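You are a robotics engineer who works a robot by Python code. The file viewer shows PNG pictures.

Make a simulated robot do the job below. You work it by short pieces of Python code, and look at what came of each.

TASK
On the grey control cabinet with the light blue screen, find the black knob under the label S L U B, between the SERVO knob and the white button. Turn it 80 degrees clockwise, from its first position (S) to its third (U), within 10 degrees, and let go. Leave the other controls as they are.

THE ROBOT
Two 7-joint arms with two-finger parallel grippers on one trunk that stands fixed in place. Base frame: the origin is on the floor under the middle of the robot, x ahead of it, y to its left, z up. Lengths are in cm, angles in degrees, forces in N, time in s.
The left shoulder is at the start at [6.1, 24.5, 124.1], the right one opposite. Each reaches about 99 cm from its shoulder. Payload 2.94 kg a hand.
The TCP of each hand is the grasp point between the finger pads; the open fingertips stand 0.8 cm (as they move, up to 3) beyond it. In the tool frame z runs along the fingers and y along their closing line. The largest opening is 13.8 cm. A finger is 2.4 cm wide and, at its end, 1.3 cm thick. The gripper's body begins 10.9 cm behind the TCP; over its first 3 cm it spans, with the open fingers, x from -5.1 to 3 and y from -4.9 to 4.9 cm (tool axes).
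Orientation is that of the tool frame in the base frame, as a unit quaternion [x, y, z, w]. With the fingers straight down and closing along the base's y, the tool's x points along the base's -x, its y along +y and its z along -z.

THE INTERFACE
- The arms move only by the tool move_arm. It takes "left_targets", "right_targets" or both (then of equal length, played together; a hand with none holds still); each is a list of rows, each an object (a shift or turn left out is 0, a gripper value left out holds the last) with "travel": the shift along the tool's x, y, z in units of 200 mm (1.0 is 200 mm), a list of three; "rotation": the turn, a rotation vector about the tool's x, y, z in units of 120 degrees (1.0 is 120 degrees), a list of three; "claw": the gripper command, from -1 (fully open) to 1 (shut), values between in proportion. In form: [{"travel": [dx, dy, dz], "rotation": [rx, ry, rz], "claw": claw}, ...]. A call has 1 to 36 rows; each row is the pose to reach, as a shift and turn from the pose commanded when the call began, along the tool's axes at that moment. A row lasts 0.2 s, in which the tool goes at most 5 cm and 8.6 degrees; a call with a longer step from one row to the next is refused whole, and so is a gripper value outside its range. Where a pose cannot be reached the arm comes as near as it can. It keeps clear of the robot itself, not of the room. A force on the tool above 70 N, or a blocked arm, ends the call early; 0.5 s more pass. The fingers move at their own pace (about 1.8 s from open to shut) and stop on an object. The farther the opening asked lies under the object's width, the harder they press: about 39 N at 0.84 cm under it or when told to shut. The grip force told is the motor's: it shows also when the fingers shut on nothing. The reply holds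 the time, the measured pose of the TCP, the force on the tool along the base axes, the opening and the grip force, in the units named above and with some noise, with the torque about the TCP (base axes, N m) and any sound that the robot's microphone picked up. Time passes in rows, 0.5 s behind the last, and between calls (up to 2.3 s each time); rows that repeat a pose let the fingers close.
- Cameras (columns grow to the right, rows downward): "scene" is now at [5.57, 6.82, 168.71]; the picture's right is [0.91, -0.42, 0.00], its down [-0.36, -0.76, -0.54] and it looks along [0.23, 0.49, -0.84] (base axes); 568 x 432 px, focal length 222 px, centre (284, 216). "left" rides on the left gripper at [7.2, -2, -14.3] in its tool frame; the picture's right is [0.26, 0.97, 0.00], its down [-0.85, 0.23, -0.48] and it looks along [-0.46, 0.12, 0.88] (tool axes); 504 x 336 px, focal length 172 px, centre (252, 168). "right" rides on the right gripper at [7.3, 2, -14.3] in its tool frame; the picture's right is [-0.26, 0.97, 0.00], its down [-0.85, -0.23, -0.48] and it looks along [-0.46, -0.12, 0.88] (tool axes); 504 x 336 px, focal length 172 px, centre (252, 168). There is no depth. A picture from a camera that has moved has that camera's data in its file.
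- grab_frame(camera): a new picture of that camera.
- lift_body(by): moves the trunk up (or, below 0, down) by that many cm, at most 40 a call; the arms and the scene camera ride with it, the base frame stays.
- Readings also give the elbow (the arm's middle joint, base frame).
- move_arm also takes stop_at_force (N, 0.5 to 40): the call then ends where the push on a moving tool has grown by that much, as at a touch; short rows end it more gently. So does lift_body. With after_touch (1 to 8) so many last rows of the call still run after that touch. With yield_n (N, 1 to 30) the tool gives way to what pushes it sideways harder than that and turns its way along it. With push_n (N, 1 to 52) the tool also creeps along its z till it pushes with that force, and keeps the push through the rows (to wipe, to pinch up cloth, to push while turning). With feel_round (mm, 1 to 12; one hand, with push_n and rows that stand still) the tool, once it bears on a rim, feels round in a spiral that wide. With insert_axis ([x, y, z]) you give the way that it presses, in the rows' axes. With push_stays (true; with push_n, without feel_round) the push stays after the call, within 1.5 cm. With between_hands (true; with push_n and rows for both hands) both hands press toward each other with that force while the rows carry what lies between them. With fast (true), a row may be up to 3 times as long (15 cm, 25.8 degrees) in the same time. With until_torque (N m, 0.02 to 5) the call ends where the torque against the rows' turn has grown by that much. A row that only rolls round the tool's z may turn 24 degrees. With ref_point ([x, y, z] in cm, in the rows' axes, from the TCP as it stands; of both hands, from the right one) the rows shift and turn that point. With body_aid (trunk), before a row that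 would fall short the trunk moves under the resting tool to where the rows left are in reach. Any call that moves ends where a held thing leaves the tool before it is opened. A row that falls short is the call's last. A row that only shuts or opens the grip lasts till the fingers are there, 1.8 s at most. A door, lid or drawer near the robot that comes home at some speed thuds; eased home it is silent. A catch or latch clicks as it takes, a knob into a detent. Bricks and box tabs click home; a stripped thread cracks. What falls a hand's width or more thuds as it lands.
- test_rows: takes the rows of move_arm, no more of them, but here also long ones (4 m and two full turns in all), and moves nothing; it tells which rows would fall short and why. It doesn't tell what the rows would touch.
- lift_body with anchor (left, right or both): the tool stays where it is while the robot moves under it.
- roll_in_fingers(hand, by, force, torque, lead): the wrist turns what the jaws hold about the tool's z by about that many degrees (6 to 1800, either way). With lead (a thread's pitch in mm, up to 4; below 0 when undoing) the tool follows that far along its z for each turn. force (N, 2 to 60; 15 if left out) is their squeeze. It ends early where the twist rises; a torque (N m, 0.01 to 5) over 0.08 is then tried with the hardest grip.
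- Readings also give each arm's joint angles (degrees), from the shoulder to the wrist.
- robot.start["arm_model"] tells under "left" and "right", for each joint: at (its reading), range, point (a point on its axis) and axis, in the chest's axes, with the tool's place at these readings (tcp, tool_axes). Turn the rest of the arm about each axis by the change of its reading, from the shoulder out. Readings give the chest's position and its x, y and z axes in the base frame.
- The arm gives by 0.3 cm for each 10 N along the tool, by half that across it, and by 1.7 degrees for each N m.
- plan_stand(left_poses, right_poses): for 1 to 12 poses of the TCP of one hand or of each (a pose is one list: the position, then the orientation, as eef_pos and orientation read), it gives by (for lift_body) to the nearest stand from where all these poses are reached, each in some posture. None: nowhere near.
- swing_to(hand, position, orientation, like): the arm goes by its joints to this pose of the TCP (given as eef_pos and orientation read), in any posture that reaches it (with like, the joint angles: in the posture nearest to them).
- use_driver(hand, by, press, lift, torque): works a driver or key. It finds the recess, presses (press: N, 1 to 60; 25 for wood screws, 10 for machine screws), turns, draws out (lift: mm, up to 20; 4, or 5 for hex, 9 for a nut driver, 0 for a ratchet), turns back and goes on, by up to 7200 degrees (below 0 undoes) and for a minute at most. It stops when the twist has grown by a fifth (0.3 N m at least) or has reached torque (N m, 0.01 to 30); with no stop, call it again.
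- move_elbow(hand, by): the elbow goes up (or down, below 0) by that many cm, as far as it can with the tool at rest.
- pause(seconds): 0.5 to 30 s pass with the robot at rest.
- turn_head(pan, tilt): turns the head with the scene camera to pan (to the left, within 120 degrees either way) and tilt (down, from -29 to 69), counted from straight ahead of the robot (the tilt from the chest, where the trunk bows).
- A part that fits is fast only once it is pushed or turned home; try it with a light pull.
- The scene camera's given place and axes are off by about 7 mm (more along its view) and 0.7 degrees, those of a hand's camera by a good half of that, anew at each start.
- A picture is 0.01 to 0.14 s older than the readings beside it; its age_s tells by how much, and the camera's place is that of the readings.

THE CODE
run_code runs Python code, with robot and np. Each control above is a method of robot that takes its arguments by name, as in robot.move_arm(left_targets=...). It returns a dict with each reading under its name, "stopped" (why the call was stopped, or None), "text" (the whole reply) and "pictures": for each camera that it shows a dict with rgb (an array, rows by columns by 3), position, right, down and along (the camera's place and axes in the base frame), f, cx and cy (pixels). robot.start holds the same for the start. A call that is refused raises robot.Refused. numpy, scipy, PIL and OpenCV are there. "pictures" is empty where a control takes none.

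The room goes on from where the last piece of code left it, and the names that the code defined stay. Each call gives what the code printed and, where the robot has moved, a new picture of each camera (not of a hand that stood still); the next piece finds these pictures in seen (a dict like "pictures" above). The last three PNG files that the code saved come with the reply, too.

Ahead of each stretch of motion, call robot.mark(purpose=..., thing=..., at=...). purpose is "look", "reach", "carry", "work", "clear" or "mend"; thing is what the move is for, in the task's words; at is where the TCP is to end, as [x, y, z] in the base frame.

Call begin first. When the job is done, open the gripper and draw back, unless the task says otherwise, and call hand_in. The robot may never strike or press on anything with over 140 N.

Request:
begin()

```text
The code runs in /workdir/runs/start0.
clock: 0.0
left_eef_pos: [24.18, 78.47, 115.2]
left_orientation: [0.0, 1.0, 0.0, 0.0]
left_contact_force: [-0.5, 0.1, -0.5]
left_ft_torque: [0.0, -0.01, -0.02]
left_opening: 13.8
left_finger_force: 0.1
left_joint angles: [68.6, 131.4, -74.9, 91.7, 115.7, -88.8, -22.1]
left_elbow: [-4.01, 56.82, 140.64]
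right_eef_pos: [43.11, 2.39, 119.87]
right_orientation: [0.0, 1.0, 0.001, -0.001]
right_contact_force: [0.1, -0.5, 0.4]
right_ft_torque: [0.0, 0.01, 0.01]
right_opening: 13.79
right_finger_force: 0.1
right_joint angles: [105.8, 38.8, -64.3, 93.4, -71.3, 101.8, -99.4]
right_elbow: [41.22, -31.36, 137.53]
trunk travel left (down, up): [-40.1, 33.3]
chest position: [2.02, 0.09, 123.11]
chest axes: [[0.9984, 0.0, -0.0559], [0.0, 1.0, -0.0004], [0.0559, 0.0004, 0.9984]]
head pan, tilt: [64.9, 57.0]
at 0 s; pictures: scene, right, left
```

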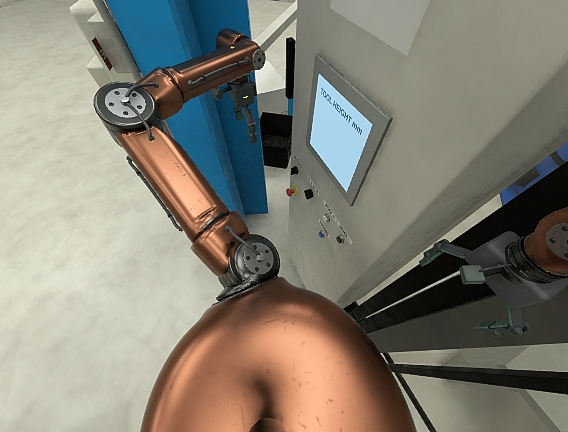

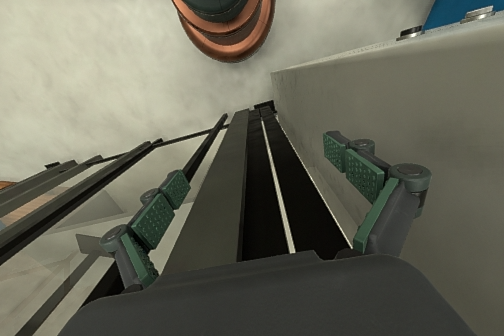

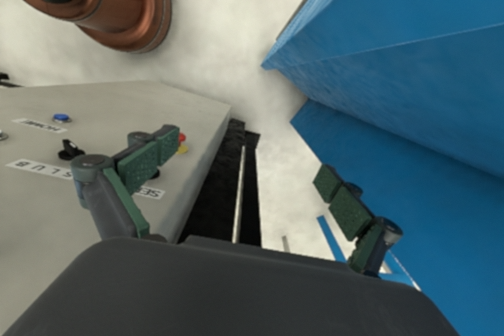

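```python
from PIL import Image
import cv2, json
S=robot.start
print(S.keys())
for k,v in S['pictures'].items():
    print(k,{a:(b if a!='rgb' else b.shape) for a,b in v.items()})
print(S['arm_model'])
def crop(p,box,s,name):
    im=Image.fromarray(p['rgb']).crop(box)
    im=im.resize((int(im.width*s),int(im.height*s)),Image.LANCZOS); im.save(name)
crop(S['pictures']['scene'],(270,140,390,270),8,'a.png')
crop(S['pictures']['left'],(0,70,250,250),4,'b.png')
```

```text
dict_keys(['stopped', 'text', 'clock', 'left_eef_pos', 'left_orientation', 'left_contact_force', 'left_ft_torque', 'left_opening', 'left_finger_force', 'left_joint angles', 'left_elbow', 'right_eef_pos', 'right_orientation', 'right_contact_force', 'right_ft_torque', 'right_opening', 'right_finger_force', 'right_joint angles', 'right_elbow', 'trunk travel left (down, up)', 'chest position', 'chest axes', 'head pan, tilt', 'pictures', 'arm_model'])
scene {'position': array([  5.57,   6.82, 168.71]), 'right': array([ 0.9057, -0.4239,  0.    ]), 'down': array([-0.3555, -0.7596, -0.5445]), 'along': array([ 0.2308,  0.4932, -0.8387]), 'f': 222.1, 'cx': 284.0, 'cy': 216.0, 'age_s': 0.128, 'rgb': (432, 568, 3)}
right {'position': array([ 35.93,   4.32, 134.15]), 'right': array([0.2608, 0.9654, 0.0023]), 'down': array([ 0.8494, -0.2305,  0.4748]), 'along': array([ 0.4589, -0.1218, -0.88  ]), 'f': 172.0, 'cx': 252.0, 'cy': 168.0, 'age_s': 0.118, 'rgb': (336, 504, 3)}
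left {'position': array([ 16.89,  76.69, 129.46]), 'right': array([-2.621e-01,  9.651e-01, -9.000e-04]), 'down': array([0.8483, 0.2309, 0.4766]), 'along': array([ 0.4602,  0.1242, -0.8792]), 'f': 172.0, 'cx': 252.0, 'cy': 168.0, 'age_s': 0.122, 'rgb': (336, 504, 3)}
{'left': {'at': [68.58, 131.41, -74.85, 91.74, 115.65, -88.75, -22.1], 'range': [[-66.0, 170.0], [-23.0, 147.0], [-147.0, 147.0], [2.0, 144.0], [-164.0, 164.0], [-115.0, 115.0], [-172.0, 172.0]], 'point': [[1.97, 17.44, 0.02], [4.01, 24.42, 1.35], [-0.29, 33.71, 5.99], [-7.4, 56.65, 16.94], [1.72, 63.47, 18.59], [21.02, 78.38, 19.16], [21.33, 78.38, 13.67]], 'axis': [[0.0001, -0.9552, -0.2959], [0.365, -0.2755, 0.8893], [0.3821, -0.8268, -0.4129], [-0.1305, 0.3941, -0.9098], [-0.9261, -0.3762, -0.0302], [0.3757, -0.9265, 0.0207], [-0.0559, -0.0004, 0.9984]], 'slides': [False, False, False, False, False, False, False], 'tcp': [22.46, 78.39, -6.5], 'tool_axes': [[-0.9984, 0.0, -0.0559], [0.0, 1.0, 0.0004], [0.0559, 0.0004, -0.9984]]}, 'right': {'at': [105.78, 38.77, -64.3, 93.39, -71.27, 101.82, -99.38], 'range': [[-66.0, 170.0], [-23.0, 147.0], [-147.0, 147.0], [2.0, 144.0], [-164.0, 164.0], [-115.0, 115.0], [-172.0, 172.0]], 'point': [[1.97, -17.55, 0.01], [4.07, -24.12, 2.66], [14.12, -27.23, 6.59], [38.21, -31.47, 16.53], [42.71, -21.5, 20.08], [39.73, 2.25, 24.81], [40.03, 2.26, 19.32]], 'axis': [[0.0, -0.9555, 0.2951], [0.2721, -0.284, -0.9194], [0.8948, -0.2768, 0.3504], [-0.3987, -0.1423, 0.906], [0.1477, 0.965, 0.2165], [-0.9852, 0.1628, -0.0537], [0.0549, 0.0033, -0.9985]], 'slides': [False, False, False, False, False, False, False], 'tcp': [41.14, 2.33, -0.85], 'tool_axes': [[-0.9985, -0.0001, -0.0549], [-0.0003, 1.0, 0.0033], [0.0549, 0.0033, -0.9985]]}}
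at 0 s; pictures: a.png, b.png
```

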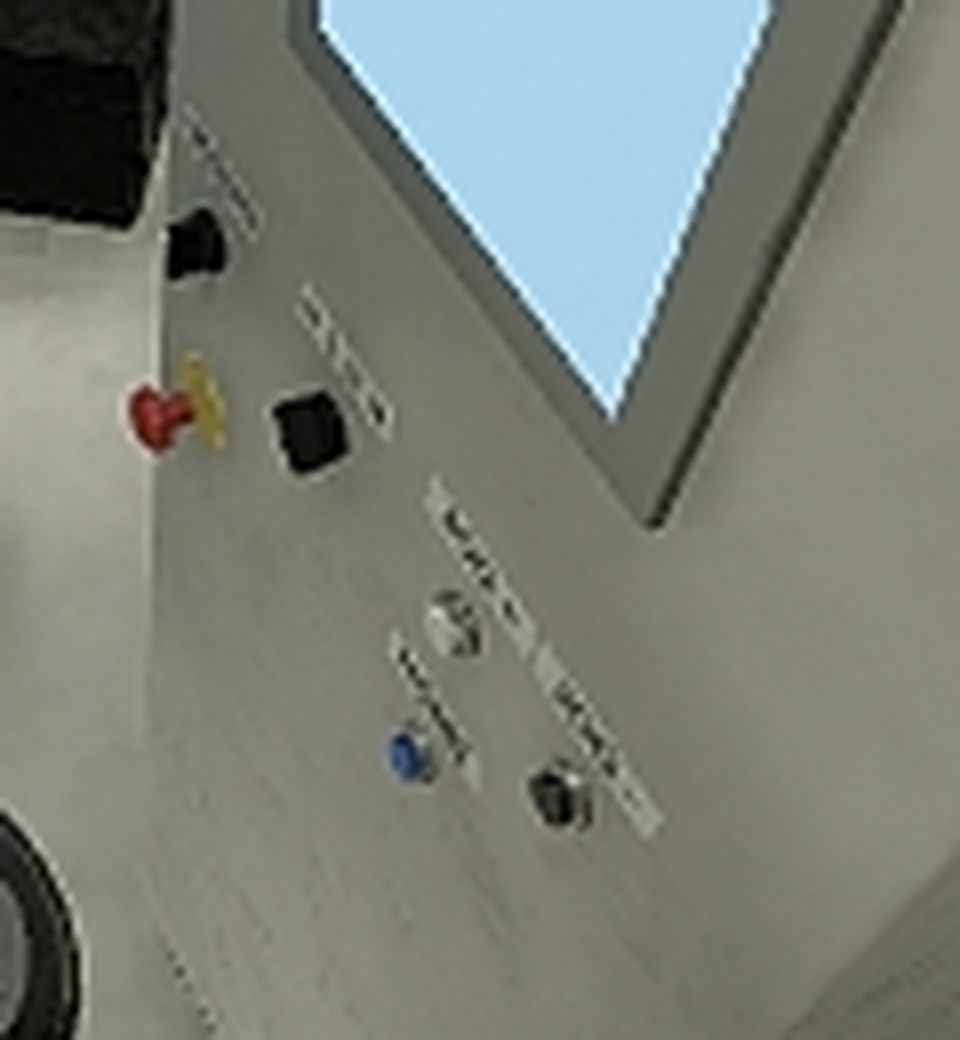

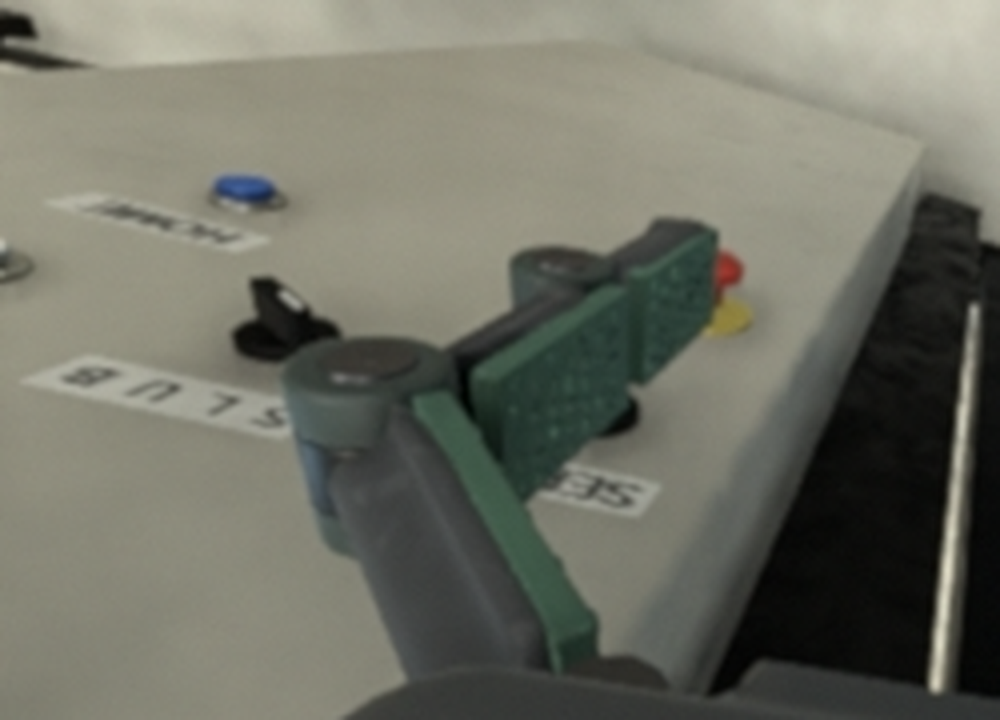

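```python
def ray(p,u,v):
    d=p['along']+p['right']*(u-p['cx'])/p['f']+p['down']*(v-p['cy'])/p['f']
    return np.array(p['position'],float),d/np.linalg.norm(d)
def tri(*rs):
    A=np.zeros((3,3));b=np.zeros(3)
    for o,d in rs:
        M=np.eye(3)-np.outer(d,d);A+=M;b+=M@o
    x=np.linalg.solve(A,b)
    return x,[round(float(np.linalg.norm(np.cross(x-o,d))),2) for o,d in rs]
def proj(p,X):
    d=np.array(X)-p['position']
    return np.array([p['cx']+p['f']*(d@p['right'])/(d@p['along']),p['cy']+p['f']*(d@p['down'])/(d@p['along'])])
sc=S['pictures']['scene'];lf=S['pictures']['left'];rt=S['pictures']['right']
a=lambda x,y: ray(sc,270+x/8,140+y/8)
b=lambda x,y: ray(lf,x/4,70+y/4)
for n,pa,pb in [('blue',(404,757),(245,185)),('knobbase',(325,430),(287,338)),('yellow',(204,402),(715,316)),('red',(147,420),(712,262)),('slub R bot',(386,440),(85,355)),('slub R top',(396,420),(20,381)),('home L top',(398,630),(240,252)),('home R bot',(473,792),(92,193)),('servo L top',(186,103),(642,515)),('servo L bot',(180,122),(662,484))]:
    print(n,*tri(a(*pa),b(*pb)))
crop(sc,(180,0,568,432),3,'a.png')
crop(rt,(252,0,504,168),4,'b.png')
crop(lf,(0,0,504,336),2.5,'c.png')
```

```text
blue [35.92917123 38.35752211 91.01515856] [0.35, 0.35]
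knobbase [ 36.72498692  50.23696584 102.82202809] [0.32, 0.32]
yellow [37.54720702 63.4388004  90.00134004] [0.36, 0.36]
red [33.8268109  63.23676927 90.58999906] [0.35, 0.35]
slub R bot [ 37.07482815  46.18472888 106.34666222] [0.46, 0.46]
slub R top [ 37.24672142  45.90524778 108.07135622] [0.36, 0.36]
home L top [37.13021215 42.38363971 96.13396024] [0.36, 0.36]
home R bot [36.71567362 34.06854707 94.28000403] [0.26, 0.26]
servo L top [ 37.60378627  67.3981235  108.34287577] [0.54, 0.54]
servo L bot [ 37.25690356  67.54484675 106.98477155] [0.7, 0.7]
at 0 s; pictures: a.png, b.png, c.png
```

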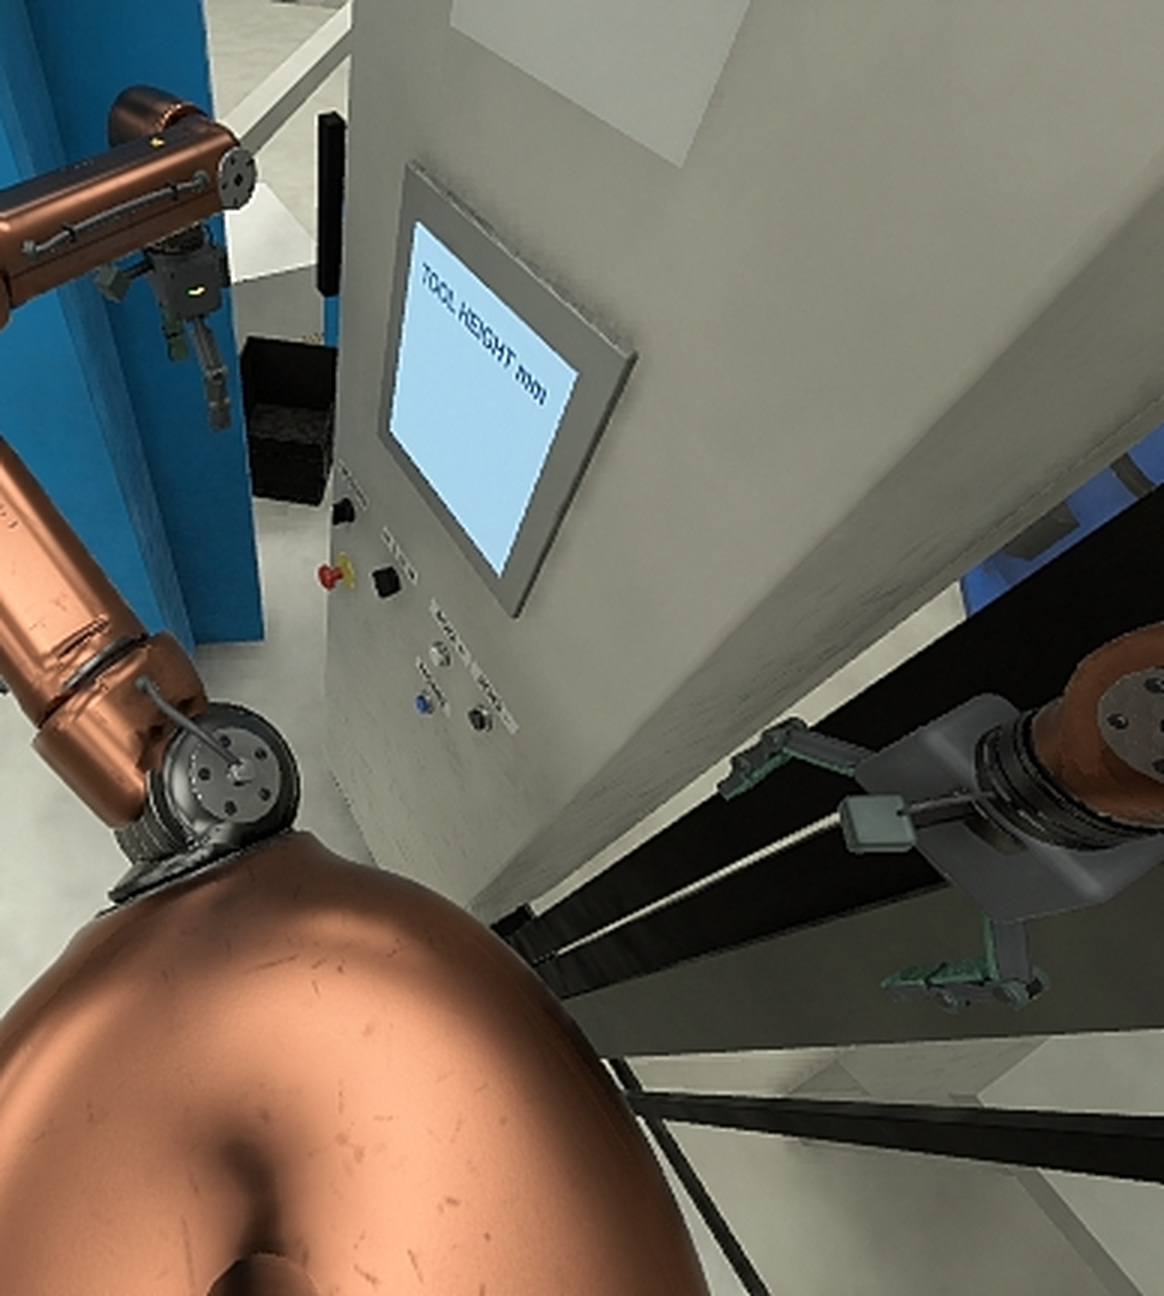

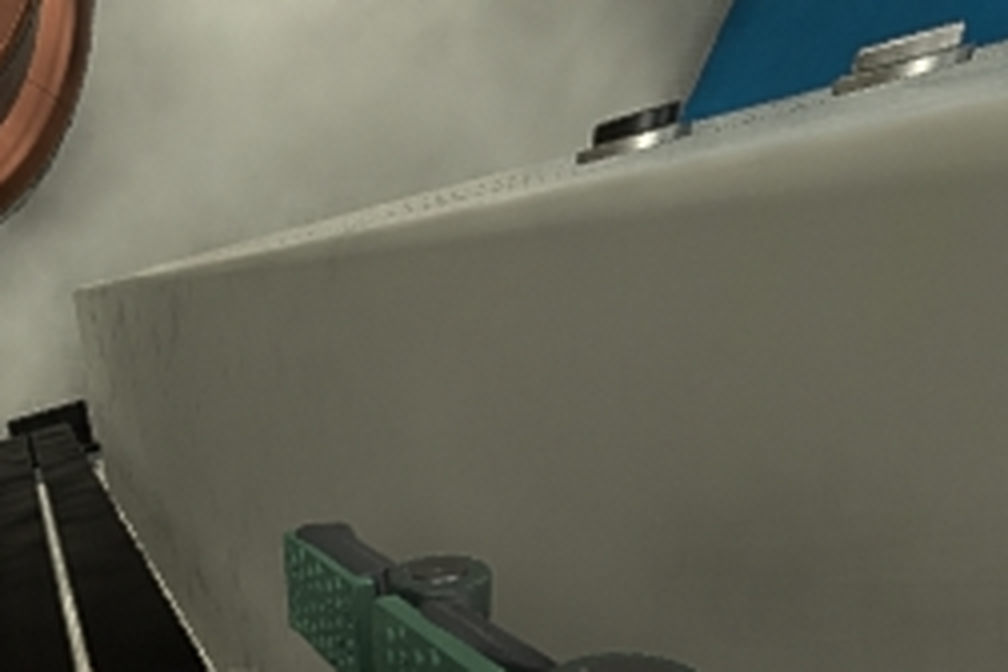

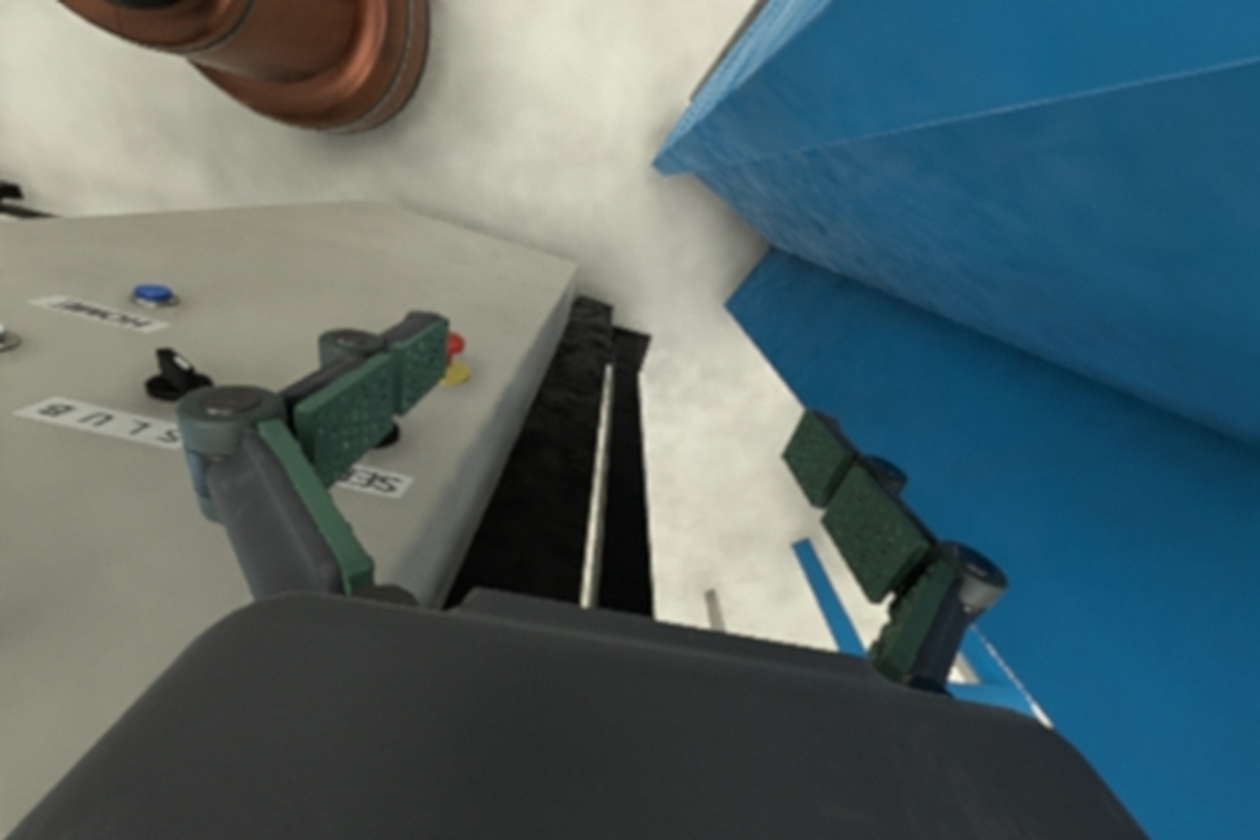

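```python
from scipy.spatial.transform import Rotation as R, Slerp
def onplane(r,ax,val):
    o,d=r;return o+d*(val-o[ax])/d[ax]
np.set_printoptions(precision=2,suppress=True)
for q in [(655,165),(690,100),(695,175),(775,248),(727,303),(578,265),(365,202)]:
    print('L',q,onplane(ray(lf,q[0]/2.5,q[1]/2.5),2,0))
for q in [(263,640),(195,643),(325,700),(470,905)]:
    print('S',q,onplane(ray(sc,180+q[0]/3,q[1]/3),2,0))
print('R',onplane(ray(rt,252+77/4,290/4),2,0))
def rectify(p,xp,yc,zc,half,s=40):
    n=int(2*half*s)
    ys=yc+half-(np.arange(n)+.5)/s; zs=zc+half-(np.arange(n)+.5)/s
    Y,Z=np.meshgrid(ys,zs)
    D=np.stack([np.full_like(Y,xp),Y,Z],-1)-p['position']
    u=p['cx']+p['f']*(D@p['right'])/(D@p['along'])-.5; v=p['cy']+p['f']*(D@p['down'])/(D@p['along'])-.5
    return cv2.remap(p['rgb'],u.astype('f4'),v.astype('f4'),cv2.INTER_CUBIC)
Image.fromarray(np.hstack([rectify(sc,37,48,104,24,16),rectify(lf,37,48,104,24,16)])).save('a.png')
def gam(im,g=.5): return (255*(im/255.)**g).astype('u1')
i1=cv2.resize(gam(lf['rgb'][130:170,50:95]),None,fx=16,fy=16,interpolation=cv2.INTER_CUBIC)
i2=cv2.resize(gam(sc['rgb'][184:204,298:320]),None,fx=32,fy=32,interpolation=cv2.INTER_CUBIC)
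Image.fromarray(np.hstack([i1,i2])).save('b.png')
crop(sc,(0,0,330,300),3.5,'c.png')
```

```text
L (655, 165) [10.42 81.52  0.  ]
L (690, 100) [-4.9  85.82  0.  ]
L (695, 175) [ 9.83 92.27  0.  ]
L (775, 248) [ 20.82 119.91   0.  ]
L (727, 303) [ 38.73 112.49   0.  ]
L (578, 265) [39.82 67.36  0.  ]
L (365, 202) [39.04  8.78  0.  ]
S (263, 640) [ 39.72 114.98   0.  ]
S (195, 643) [ 20.62 122.71   0.  ]
S (325, 700) [47.83 88.31  0.  ]
S (470, 905) [55.19 22.86  0.  ]
R [37.86 17.72  0.  ]
at 0 s; pictures: a.png, b.png, c.png
```

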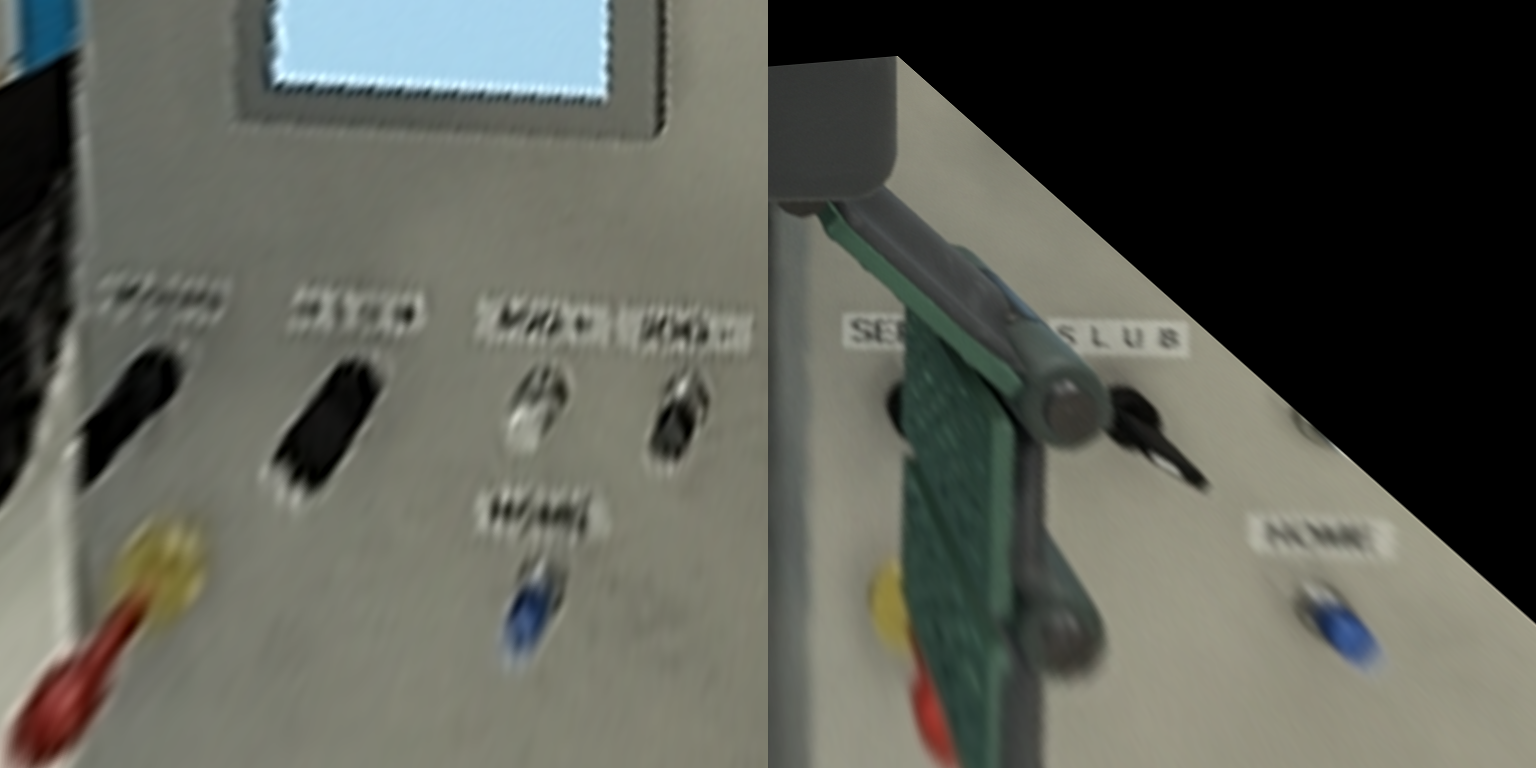

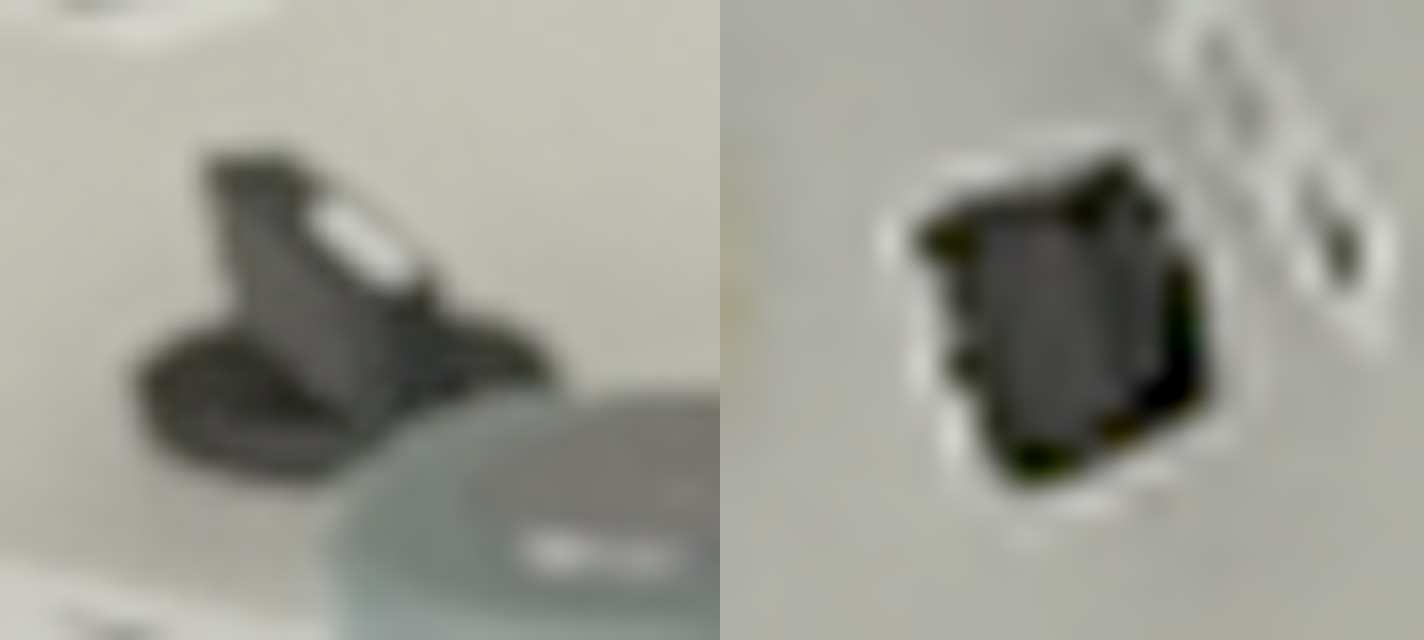

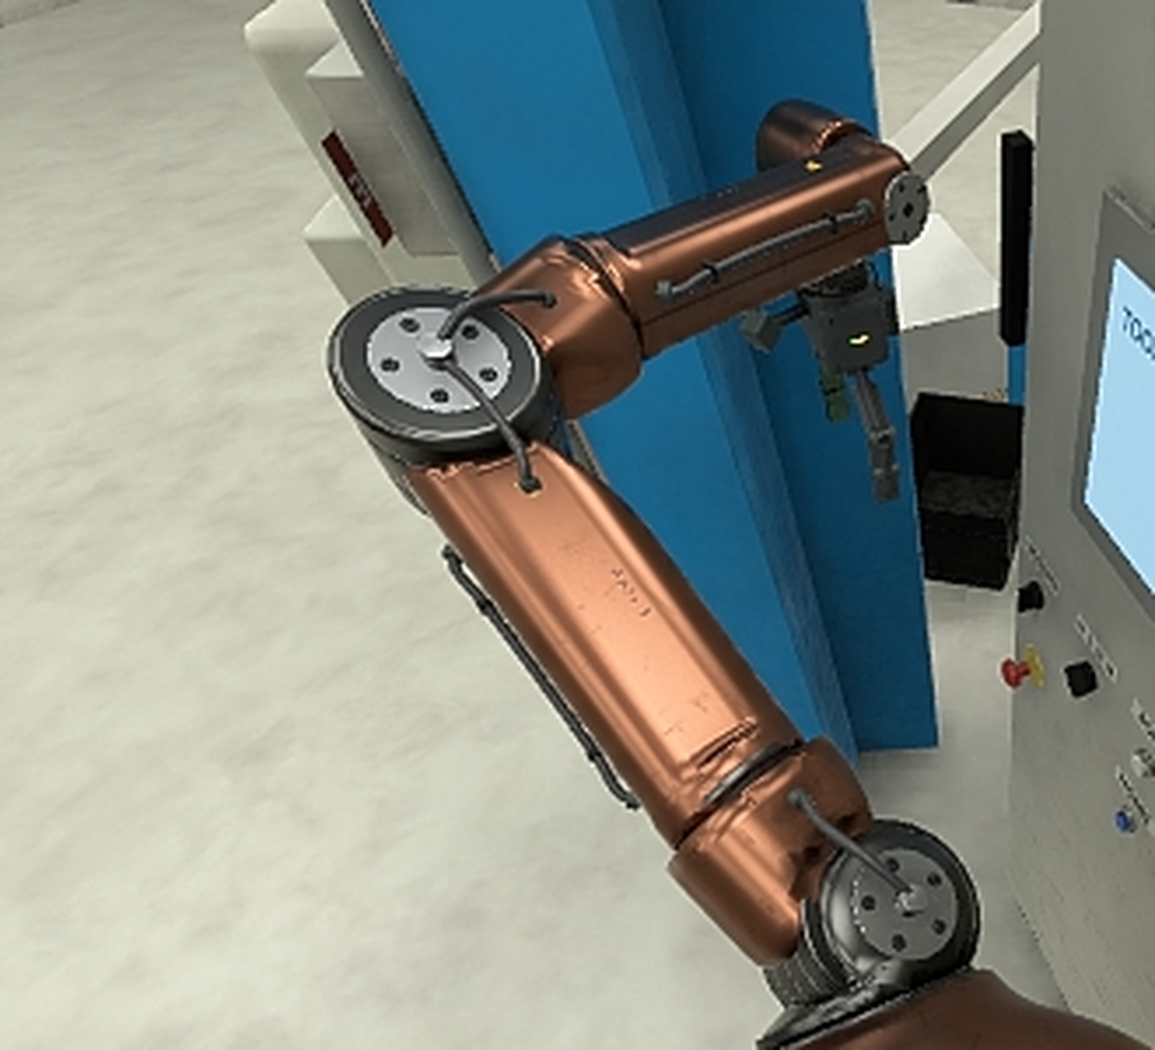

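```python
la=lambda x,y: ray(lf,50+x/16,130+y/16)
sa=lambda x,y: ray(sc,298+(x-720)/32,184+y/32)
e1=tri(la(250,160),sa(1020,470));e2=tri(la(410,300),sa(935,235));print(e1,e2)
p1=onplane(la(250,160),0,34.5);p2=onplane(la(410,300),0,34.5);print(p1,p2,np.degrees(np.arctan2(-(p2-p1)[1],(p2-p1)[2])))
p1=onplane(la(318,208),0,34.5);p2=onplane(la(408,280),0,34.5);print(p1,p2,np.degrees(np.arctan2(-(p2-p1)[1],(p2-p1)[2])))
AM=S['arm_model']['left']
def fk(q,r=S):
    pts=np.array(AM['point']);ax=np.array(AM['axis']);Rm=np.eye(3);t=np.zeros(3);out=[]
    for i in range(7):
        p=Rm@pts[i]+t;a_=Rm@ax[i];out.append(p)
        Q=R.from_rotvec(a_/np.linalg.norm(a_)*np.radians(q[i]-AM['at'][i])).as_matrix()
        Rm=Q@Rm;t=Q@(t-p)+p
    C=np.array(r['chest axes']).T;c=np.array(r['chest position'])
    return C@(Rm@AM['tcp']+t)+c, C@Rm@np.array(AM['tool_axes']).T, np.array(out)@C.T+c
print(fk(AM['at']))
def Rk(ang): # fingers along +x, rolled clockwise by ang; tool x down at 0
    return R.from_rotvec([np.radians(ang),0,0])*R.from_matrix(np.array([[0,0,-1],[0,1,0],[1,0,0]]).T)
def rows(p0,R0,poses):
    o=[]
    for ps in poses:
        d={'travel':(R0.inv().apply(np.array(ps[0])-p0)/20).tolist(),'rotation':(np.degrees((R0.inv()*ps[1]).as_rotvec())/120).tolist()}
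        if len(ps)>2 and ps[2] is not None:d['claw']=float(ps[2])
        o.append(d)
    return o
P0=np.array(S['left_eef_pos']);R0=R.from_quat(S['left_orientation'])
pre=np.array([27,50.3,102.8]);g=np.array([34.5,50.3,102.8])
sl=Slerp([0,1],R.concatenate([R0,Rk(-45)]))
path=[(P0+(pre-P0)*s,sl(s)) for s in np.linspace(0,1,19)[1:]]+[(g,Rk(-45))]+[(g,Rk(a_)) for a_ in range(-35,36,10)]
t=robot.test_rows(left_targets=rows(P0,R0,path));print(t)
print(robot.plan_stand(left_poses=[list(pre)+list(Rk(-45).as_quat()),list(g)+list(Rk(-45).as_quat()),list(g)+list(Rk(35).as_quat())]))
def ik(q,p,Rr,r=S):
    q=np.array(q,float)
    for it in range(50):
        def err(q):
            a_,b_,_=fk(q,r);return np.r_[p-a_,20*(Rr*R.from_matrix(b_).inv()).as_rotvec()]
        e=err(q)
        if np.linalg.norm(e)<1e-3:break
        J=np.array([(e-err(q+.01*np.eye(7)[i]))/.01 for i in range(7)]).T
        q+=np.linalg.pinv(J)@e
        q=np.clip(q,*np.array(AM['range']).T)
    return q,np.linalg.norm(e)
q=AM['at']
for p,Rr in path:
    q,e=ik(q,p,Rr);o=fk(q)[2];print(q.round(0),round(e,2),o[3],o[5])
```

```text
(array([ 34.71,  49.12, 102.13]), [0.41, 0.41]) (array([ 34.94,  51.75, 103.51]), [0.32, 0.32])
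[ 34.5   48.82 101.69] [ 34.5   51.93 103.58] -58.663082568302286
[ 34.5  50.  102.3] [ 34.5   51.63 103.24] -60.13576323779546
(array([ 24.08,  78.48, 115.33]), array([[-1.,  0., -0.],
       [-0.,  1.,  0.],
       [-0., -0., -1.]]), array([[  3.99,  17.53, 123.01],
       [  6.1 ,  24.51, 124.22],
       [  2.07,  33.8 , 129.09],
       [ -4.42,  56.75, 140.41],
       [  4.78,  63.57, 141.55],
       [ 24.08,  78.48, 141.03],
       [ 24.08,  78.48, 135.53]]))
{'stopped': None, 'text': 'left hand would fall short: row 6, 7, 8, 9, 10, 11, 12, 13, 14, 15, 16, 17, 18, 19, 20, 21, 22, 23, 24, 25, 26, 27 (row 6: joint 2 at its end (1 is at the shoulder); short by 1.5 cm and 5.0 degrees; another posture of the arm reaches the last pose; with body_aid the robot looks for a place from which the rows are in reach)', 'left hand would fall short': 'row 6, 7, 8, 9, 10, 11, 12, 13, 14, 15, 16, 17, 18, 19, 20, 21, 22, 23, 24, 25, 26, 27 (row 6: joint 2 at its end (1 is at the shoulder); short by 1.5 cm and 5.0 degrees; another posture of the arm reaches the last pose; with body_aid the robot looks for a place from which the rows are in reach)', 'pictures': {}}
{'stopped': None, 'text': 'by: 0.0', 'by': 0.0, 'pictures': {}}
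[ 70. 134. -77.  95. 119. -84. -20.] 0.0 [ -6.28  56.02 140.54] [ 22.21  77.74 140.11]
[ 72. 138. -80.  99. 122. -79. -19.] 0.0 [ -8.2   55.2  140.51] [ 20.22  76.94 139.11]
[ 74. 141. -82. 102. 125. -75. -18.] 0.0 [-10.12  54.35 140.3 ] [ 18.25  76.05 137.92]
[ 76. 144. -85. 106. 128. -70. -18.] 0.0 [-12.01  53.45 139.91] [ 16.31  75.06 136.53]
[ 78. 147. -87. 109. 130. -65. -17.] 0.0 [-13.86  52.52 139.33] [ 14.41  73.98 134.95]
[ 75. 147. -89. 113. 136. -58. -19.] 2.21 [-13.77  52.19 140.05] [ 14.57  72.58 132.45]
[ 68. 147. -89. 115. 146. -50. -27.] 3.96 [-12.83  51.49 142.27] [ 14.03  71.17 129.56]
[ 59. 147. -89. 116. 162. -43. -39.] 4.81 [-11.35  50.71 144.72] [ 12.54  69.78 126.68]
[ 63. 147. -93. 119. 164. -39. -41.] 6.34 [-12.27  51.16 143.3 ] [ 12.23  68.08 124.02]
[ 69. 147. -99. 123. 164. -36. -43.] 8.26 [-13.3   51.76 141.34] [ 12.33  66.14 121.46]
[  75.  147. -104.  126.  164.  -34.  -45.] 10.28 [-14.08  52.35 139.35] [ 12.52  64.11 119.04]
[  80.  147. -109.  129.  164.  -32.  -48.] 12.35 [-14.63  52.92 137.36] [ 12.75  62.12 116.76]
[  86.  147. -115.  131.  164.  -30.  -53.] 14.43 [-14.98  53.45 135.4 ] [ 12.95  60.31 114.61]
[  90.  147. -121.  132.  164.  -30.  -58.] 16.43 [-15.14  53.94 133.5 ] [ 13.07  58.89 112.56]
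[  95.  147. -126.  132.  164.  -32.  -65.] 18.26 [-15.14  54.38 131.7 ] [ 13.11  58.05 110.55]
[  99.  147. -132.  130.  164.  -34.  -72.] 19.87 [-15.02  54.76 130.04] [ 13.07  57.87 108.59]
[ 103.  147. -137.  128.  164.  -37.  -78.] 21.3 [-14.79  55.1  128.51] [ 13.    58.28 106.69]
[ 107.  147. -141.  125.  164.  -41.  -84.] 22.67 [-14.49  55.4  127.16] [ 12.9   59.16 104.93]
[ 117.  147. -143.  131.  164.  -23.  -77.] 19.4 [-12.89  56.33 123.81] [ 17.99  54.09 106.49]
[ 118.  147. -145.  131.  164.  -23.  -87.] 19.24 [-12.7   56.41 123.43] [ 18.2   53.92 106.18]
[ 119.  147. -145.  131.  164.  -23.  -97.] 19.21 [-12.66  56.43 123.35] [ 18.25  53.89 106.11]
[ 119.  147. -145.  131.  164.  -23. -107.] 19.21 [-12.66  56.43 123.34] [ 18.25  53.89 106.11]
[ 119.  147. -145.  131.  164.  -23. -117.] 19.21 [-12.66  56.43 123.34] [ 18.25  53.89 106.11]
[ 119.  147. -145.  131.  164.  -23. -127.] 19.21 [-12.66  56.43 123.34] [ 18.25  53.89 106.11]
[ 119.  147. -145.  131.  164.  -23. -137.] 19.21 [-12.66  56.43 123.34] [ 18.25  53.89 106.11]
[ 119.  147. -145.  131.  164.  -23. -147.] 19.21 [-12.66  56.43 123.34] [ 18.25  53.89 106.11]
[ 119.  147. -145.  131.  164.  -23. -157.] 19.21 [-12.66  56.43 123.34] [ 18.25  53.89 106.11]
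at 0 s; pictures: scene
```

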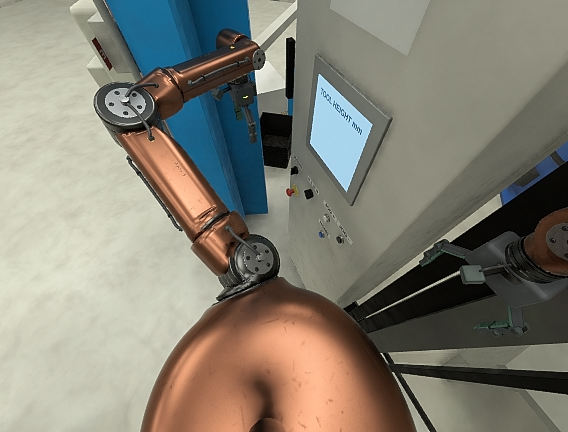

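```python
import time
PTS=np.array(AM['point']);AX=np.array(AM['axis']);AX/=np.linalg.norm(AX,axis=1)[:,None];Q0=np.array(AM['at']);RG=np.array(AM['range'])
def rod(a,t):
    K=np.array([[0,-a[2],a[1]],[a[2],0,-a[0]],[-a[1],a[0],0]]);return np.eye(3)+np.sin(t)*K+(1-np.cos(t))*K@K
def fk2(q,r=S,dz=0):
    Rm=np.array(r['chest axes']).T;t=np.array(r['chest position'])+[0,0,dz];P=[];A=[]
    for i in range(7):
        p=Rm@PTS[i]+t;a_=Rm@AX[i];P.append(p);A.append(a_)
        Q=rod(a_,np.radians(q[i]-Q0[i]));Rm=Q@Rm;t=Q@(t-p)+p
    return Rm@AM['tcp']+t,Rm@np.array(AM['tool_axes']).T,np.array(P),np.array(A)
def ik2(q,p,Rr,r=S,dz=0,fix=None,n=60):
    q=np.array(q,float);M=Rr.as_matrix()
    for it in range(n):
        x,Rm,P,A=fk2(q,r,dz)
        e=np.r_[p-x,20*R.from_matrix(M@Rm.T).as_rotvec()]
        if np.linalg.norm(e)<.02:break
        J=np.vstack([np.cross(A,x-P).T,20*A.T])
        if fix is not None:J[:,fix]=0
        dq=np.degrees(J.T@np.linalg.solve(J@J.T+.3*np.eye(6),e))
        q=np.clip(q+dq*min(1,25/np.abs(dq).max()),RG[:,0],RG[:,1])
    return q,np.linalg.norm(e)
rng=np.random.default_rng(0)
g=np.array([35,50.35,102.7])
t0=time.time()
for dz in (0,-20,15):
    sols=[]
    for k in range(150):
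        q,e=ik2(rng.uniform(RG[:,0],RG[:,1]),g,Rk(-60),dz=dz)
        if e<.05 and all(np.abs(q-s).max()>12 for s in sols):sols.append(q)
    sols.sort(key=lambda q:np.linalg.norm(q-Q0))
    print(dz,time.time()-t0)
    for q in sols:print(q.round(0),fk2(q,dz=dz)[2][3],round(np.linalg.norm(q-Q0)))
```

```text
0 1.3808367252349854
[-57.  41.  35. 143. 134.   1. -15.] [-25.28  46.59 110.86] 217
[-57.  41.  38. 138. 164.  -3. -43.] [-25.    47.06 111.08] 221
[-52.  31.  21. 142.  41.  -0.  61.] [-25.25  41.68 104.85] 237
[  19.  115.  -97.  125.  -86.  -82. -131.] [  4.47  60.31 135.62] 239
[  45.  115. -123.  125.  -88.  -80. -131.] [  3.14  60.31 135.39] 240
[ -22.  115.  -58.  125.  -82.  -86. -131.] [  6.47  60.08 135.92] 246
[  72.  118. -147.  124.  -92.  -75. -131.] [  0.57  60.11 134.86] 248
[ -35.  117.  -46.  124.  -80.  -88. -130.] [  7.48  59.89 136.05] 251
[-51.  31.  18. 138.  13.   4.  87.] [-24.95  41.45 104.22] 257
[-49.  29.  19. 133. -14.   8. 113.] [-24.45  40.58 102.85] 281
[-47.  26.  22. 129. -34.  13. 133.] [-23.8   39.28 101.13] 303
[130.  99. 147. 142.  98.  94.  30.] [ 11.01  59.41 137.39] 305
[ 170.  106.  110.  119.  -86.  -84. -131.] [  5.74  60.18 135.81] 313
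[ 143.  105.  134.  120.  -85.  -87. -131.] [  7.43  60.12 135.97] 321
[-44.  21.  27. 127. -51.  19. 149.] [-22.69  37.27  98.77] 324
[ -62.   55.   28.  125. -126.  -21. -112.] [-22.32  52.24 117.17] 325
[ 128.  102.  147.  120.  -85.  -90. -131.] [  9.21  60.01 136.06] 326
[ -59.   48.   34.  128. -146.  -13.  -92.] [-23.81  49.78 113.95] 340
[ -57.   45.   37.  132. -164.   -8.  -74.] [-24.41  48.46 112.44] 353
[-34.   9.  40. 125. -73.  37. 168.] [-17.83  31.29  92.69] 357
[  30.  -10.  110.  126. -106.  108.  168.] [19.51 20.09 88.85] 425
-20 3.0857222080230713
[ 145.   58.  109.  136.  -74. -115. -101.] [ 22.98  43.04 133.8 ] 300
[ 170.   65.  103.  135.  -80.  -94. -106.] [ 10.97  45.47 137.04] 306
[ -63.   48.   54.  139.  -52.    4. -172.] [-25.    49.54  96.9 ] 319
[ -50.   42.   61.  136.  -80.   21. -142.] [-22.66  48.73  89.42] 328
[-64.  48.  51. 141. -37.   1. 172.] [-25.18  49.46  97.35] 335
[ -24.   31.   69.  137.  -91.   52. -138.] [-12.09  45.66  75.88] 343
[ -12.   26.   74.  137.  -94.   66. -139.] [-4.69 43.85 71.69] 351
[   3.   22.   80.  138.  -98.   83. -141.] [ 4.58 41.77 69.42] 363
[  19.   19.   88.  138. -102.  100. -145.] [15.07 39.67 70.13] 377
[  33.   19.   96.  138. -107.  115. -150.] [23.34 38.24 73.23] 391
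15 4.206130504608154
[ -0.  92. -77. 127.  96.  83.  24.] [  4.5   62.45 136.15] 199
[-12.  91. -63. 127.  95.  78.  24.] [  1.99  62.38 135.73] 200
[  25.   91. -107.  127.   98.   91.   25.] [  9.56  62.12 136.61] 202
[-43.  22.  26. 122. 138. -20. -40.] [-22.3   37.86 113.68] 203
[-26.  87. -46. 127.  93.  72.  24.] [ -1.62  61.99 134.85] 203
[-45.  30.  23. 118. 164. -19. -62.] [-22.33  42.21 116.54] 205
[-37.   7.  34. 126. 109. -33. -19.] [-19.18  29.29 108.28] 207
[-43.  74. -21. 126.  86.  55.  24.] [-10.14  59.39 131.49] 208
[  43.   88. -129.  127.  100.   99.   26.] [ 14.03  61.29 136.55] 211
[-48.  45.  -1. 124.  62.  26.  36.] [-20.98  48.71 121.78] 217
[-19. -13.  56. 127.  93. -60. -12.] [ -8.02  18.92 102.83] 219
[  56.   81. -147.  126.  104.  108.   28.] [ 19.44  59.55 135.87] 225
[-46.  35.   2. 122.  40.  20.  53.] [-22.34  43.64 117.77] 229
[  1. -20.  79. 127.  85. -81. -13.] [  3.38  14.98 101.78] 232
[  51.   81. -147.  104.  -73. -106. -131.] [ 17.96  60.01 134.94] 236
[ 12. -21.  92. 127.  82. -91. -14.] [  9.18  14.48 102.24] 238
[  21.   90. -106.  105.  -84.  -90. -134.] [  8.96  62.12 135.37] 239
[ -11.   89.  -64.  105.  -91.  -78. -135.] [  1.87  62.27 134.46] 253
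[  38.  -13.  121.  126.   71. -115.  -19.] [ 23.    17.38 106.04] 253
[-41.  19.  11. 112. -15.  23. 100.] [-21.22  35.38 111.53] 278
[164. 130. 119. 119.  90.  77.  27.] [  1.39  60.61 136.18] 280
[142. 138. 147. 120.  82.  64.  28.] [ -5.62  58.86 134.21] 287
[ -44.   65.   -9.  104. -116.  -46. -127.] [-13.59  56.99 128.04] 297
[-39.  13.  17. 109. -32.  28. 115.] [-19.92  32.41 109.49] 297
[ -46.   51.    6.  107. -137.  -33. -113.] [-18.54  52.02 123.69] 319
[ 170.  131.  114.   96.  -93.  -78. -132.] [  2.39  60.5  135.18] 319
[ -46.   45.   12.  109. -151.  -27. -101.] [-20.26  49.16 121.45] 332
[ -46.   40.   17.  111. -164.  -23.  -90.] [-21.19  47.01 119.86] 343
[-26.  -5.  41. 105. -67.  50. 140.] [-12.01  23.07 103.89] 347
[-17. -12.  55. 105. -78.  61. 145.] [ -6.65  19.65 102.3 ] 364
[  38.  -11.  129.  105. -116.  115.  138.] [ 22.95  18.44 105.79] 429
at 0 s; pictures: none, as the robot has not moved
```

```python
pre=np.array([25,50.35,102.7]);g=np.array([33.1,50.35,102.7])
def show(qa,qb,dza=0,dzb=0,n=12):
    for s in np.linspace(0,1,n+1):
        q=qa+(qb-qa)*s;x,M,P,A=fk2(q,dz=dza+(dzb-dza)*s)
        print(q.round(0),'tcp',x.round(0),'z',M[:,2],'x',M[:,0],'wr',P[5].round(0),'el',P[3].round(0))
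for seed,ang,dz in [([45,115,-123,125,-88,-80,49],120,0),([25,91,-107,127,98,91,25],-60,12)]:
    qp,e=ik2(seed,pre,Rk(ang),dz=dz);qg,e2=ik2(qp,g,Rk(ang),dz=dz);qe,e3=ik2(qg,g,Rk(ang+80),dz=dz)
    print(qp,e,qg,e2,qe,e3);show(Q0,qp,0,dz)
```

```text
[  37.38  115.9  -132.1   124.49  -97.79  -94.28   49.33] 3.730273137165089e-05 [  43.75  115.9  -124.36  125.04  -90.38  -82.27   49.04] 2.7249864589426507e-05 [  43.95  115.92 -124.54  125.03  -90.41  -82.24  -30.96] 0.0021018467642925946
[ 69. 131. -75.  92. 116. -89. -22.] tcp [ 24.  78. 115.] z [-0.  0. -1.] x [-1. -0. -0.] wr [ 24.  78. 141.] el [ -4.  57. 140.]
[ 66. 130. -80.  94.  98. -89. -16.] tcp [ 19.  84. 114.] z [-0.25  0.24 -0.94] x [-0.97 -0.09  0.23] wr [ 25.  78. 138.] el [ -4.  57. 140.]
[ 63. 129. -84.  97.  80. -90. -10.] tcp [ 15.  89. 115.] z [-0.44  0.46 -0.77] x [-0.9  -0.19  0.4 ] wr [ 27.  77. 134.] el [ -3.  57. 140.]
[ 61. 128. -89. 100.  62. -90.  -4.] tcp [ 14.  93. 117.] z [-0.53  0.66 -0.54] x [-0.83 -0.26  0.49] wr [ 28.  76. 131.] el [ -2.  58. 140.]
[ 58. 126. -94. 103.  45. -91.   2.] tcp [ 15.  95. 119.] z [-0.51  0.82 -0.28] x [-0.78 -0.3   0.54] wr [ 28.  74. 126.] el [ -1.  58. 140.]
[ 56. 125. -99. 105.  27. -91.   8.] tcp [ 18.  95. 121.] z [-0.37  0.93 -0.03] x [-0.77 -0.29  0.57] wr [ 27.  71. 122.] el [ -1.  58. 139.]
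[  53.  124. -103.  108.    9.  -92.   14.] tcp [ 22.  94. 121.] z [-0.15  0.98  0.15] x [-0.77 -0.22  0.6 ] wr [ 26.  68. 117.] el [  0.  59. 139.]
[  50.  122. -108.  111.   -9.  -92.   20.] tcp [ 26.  90. 119.] z [0.12 0.96 0.26] x [-0.76 -0.09  0.64] wr [ 23.  65. 112.] el [  1.  59. 138.]
[  48.  121. -113.  114.  -27.  -92.   26.] tcp [ 30.  84. 116.] z [0.4  0.87 0.29] x [-0.72  0.1   0.69] wr [ 20.  62. 108.] el [  1.  59. 138.]
[  45.  120. -118.  116.  -44.  -93.   31.] tcp [ 32.  77. 112.] z [0.65 0.72 0.25] x [-0.62  0.31  0.72] wr [ 15.  59. 105.] el [  1.  59. 137.]
[  43.  118. -123.  119.  -62.  -93.   37.] tcp [ 32.  69. 108.] z [0.84 0.51 0.17] x [-0.46  0.53  0.71] wr [ 10.  56. 103.] el [  2.  60. 137.]
[  40.  117. -127.  122.  -80.  -94.   43.] tcp [ 29.  60. 104.] z [0.96 0.26 0.07] x [-0.25  0.73  0.64] wr [  5.  53. 103.] el [  2.  60. 136.]
[  37.  116. -132.  124.  -98.  -94.   49.] tcp [ 25.  50. 103.] z [ 1. -0. -0.] x [-0.    0.87  0.5 ] wr [ -1.  50. 103.] el [  2.  60. 136.]
[  15.42   95.66 -113.58  131.78   84.72  100.92   23.96] 2.8262427346182612e-05 [  24.     96.34 -108.33  132.12   94.95   91.65   24.89] 0.008595295665985126 [  24.74   96.28 -109.19  132.08   94.98   91.85  -55.09] 0.0018054797637698959
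[ 69. 131. -75.  92. 116. -89. -22.] tcp [ 24.  78. 115.] z [-0.  0. -1.] x [-1. -0. -0.] wr [ 24.  78. 141.] el [ -4.  57. 140.]
[ 64. 128. -78.  95. 113. -73. -18.] tcp [ 29.  80. 111.] z [ 0.09  0.08 -0.99] x [-1.   -0.   -0.09] wr [ 27.  78. 136.] el [ -2.  57. 141.]
[ 60. 125. -81.  98. 110. -57. -14.] tcp [ 33.  80. 106.] z [ 0.19  0.13 -0.97] x [-0.98  0.01 -0.19] wr [ 28.  77. 132.] el [ -1.  58. 142.]
[ 55. 122. -85. 102. 108. -41. -11.] tcp [ 37.  79. 102.] z [ 0.3   0.14 -0.94] x [-0.95  0.03 -0.3 ] wr [ 29.  75. 126.] el [  1.  59. 142.]
[ 51. 119. -88. 105. 105. -26.  -7.] tcp [39. 76. 98.] z [ 0.42  0.11 -0.9 ] x [-0.91  0.04 -0.41] wr [ 29.  73. 121.] el [  3.  59. 142.]
[ 46. 117. -91. 108. 103. -10.  -3.] tcp [41. 73. 95.] z [ 0.53  0.05 -0.85] x [-0.85  0.03 -0.53] wr [ 27.  71. 117.] el [  4.  60. 142.]
[ 42. 114. -94. 112. 100.   6.   1.] tcp [41. 68. 92.] z [ 0.63 -0.03 -0.77] x [-0.77 -0.02 -0.63] wr [ 25.  69. 112.] el [  5.  60. 141.]
[ 38. 111. -97. 115.  98.  22.   5.] tcp [40. 64. 91.] z [ 0.73 -0.11 -0.68] x [-0.69 -0.12 -0.72] wr [ 22.  67. 109.] el [  6.  61. 140.]
[  33.  108. -101.  118.   95.   38.    9.] tcp [39. 59. 91.] z [ 0.81 -0.18 -0.56] x [-0.59 -0.25 -0.77] wr [ 18.  64. 106.] el [  7.  61. 140.]
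[  29.  105. -104.  122.   92.   54.   12.] tcp [36. 55. 93.] z [ 0.88 -0.22 -0.42] x [-0.47 -0.42 -0.78] wr [ 13.  61. 103.] el [  7.  62. 139.]
[  24.  102. -107.  125.   90.   69.   16.] tcp [33. 52. 95.] z [ 0.94 -0.2  -0.27] x [-0.34 -0.59 -0.73] wr [  9.  57. 102.] el [  7.  62. 138.]
[  20.   99. -110.  128.   87.   85.   20.] tcp [29. 51. 99.] z [ 0.98 -0.13 -0.13] x [-0.18 -0.75 -0.64] wr [  4.  54. 102.] el [  7.  62. 137.]
[  15.   96. -114.  132.   85.  101.   24.] tcp [ 25.  50. 103.] z [ 1. -0. -0.] x [ 0.   -0.87 -0.5 ] wr [ -1.  50. 103.] el [  6.  62. 136.]
at 0 s; pictures: none, as the robot has not moved
```

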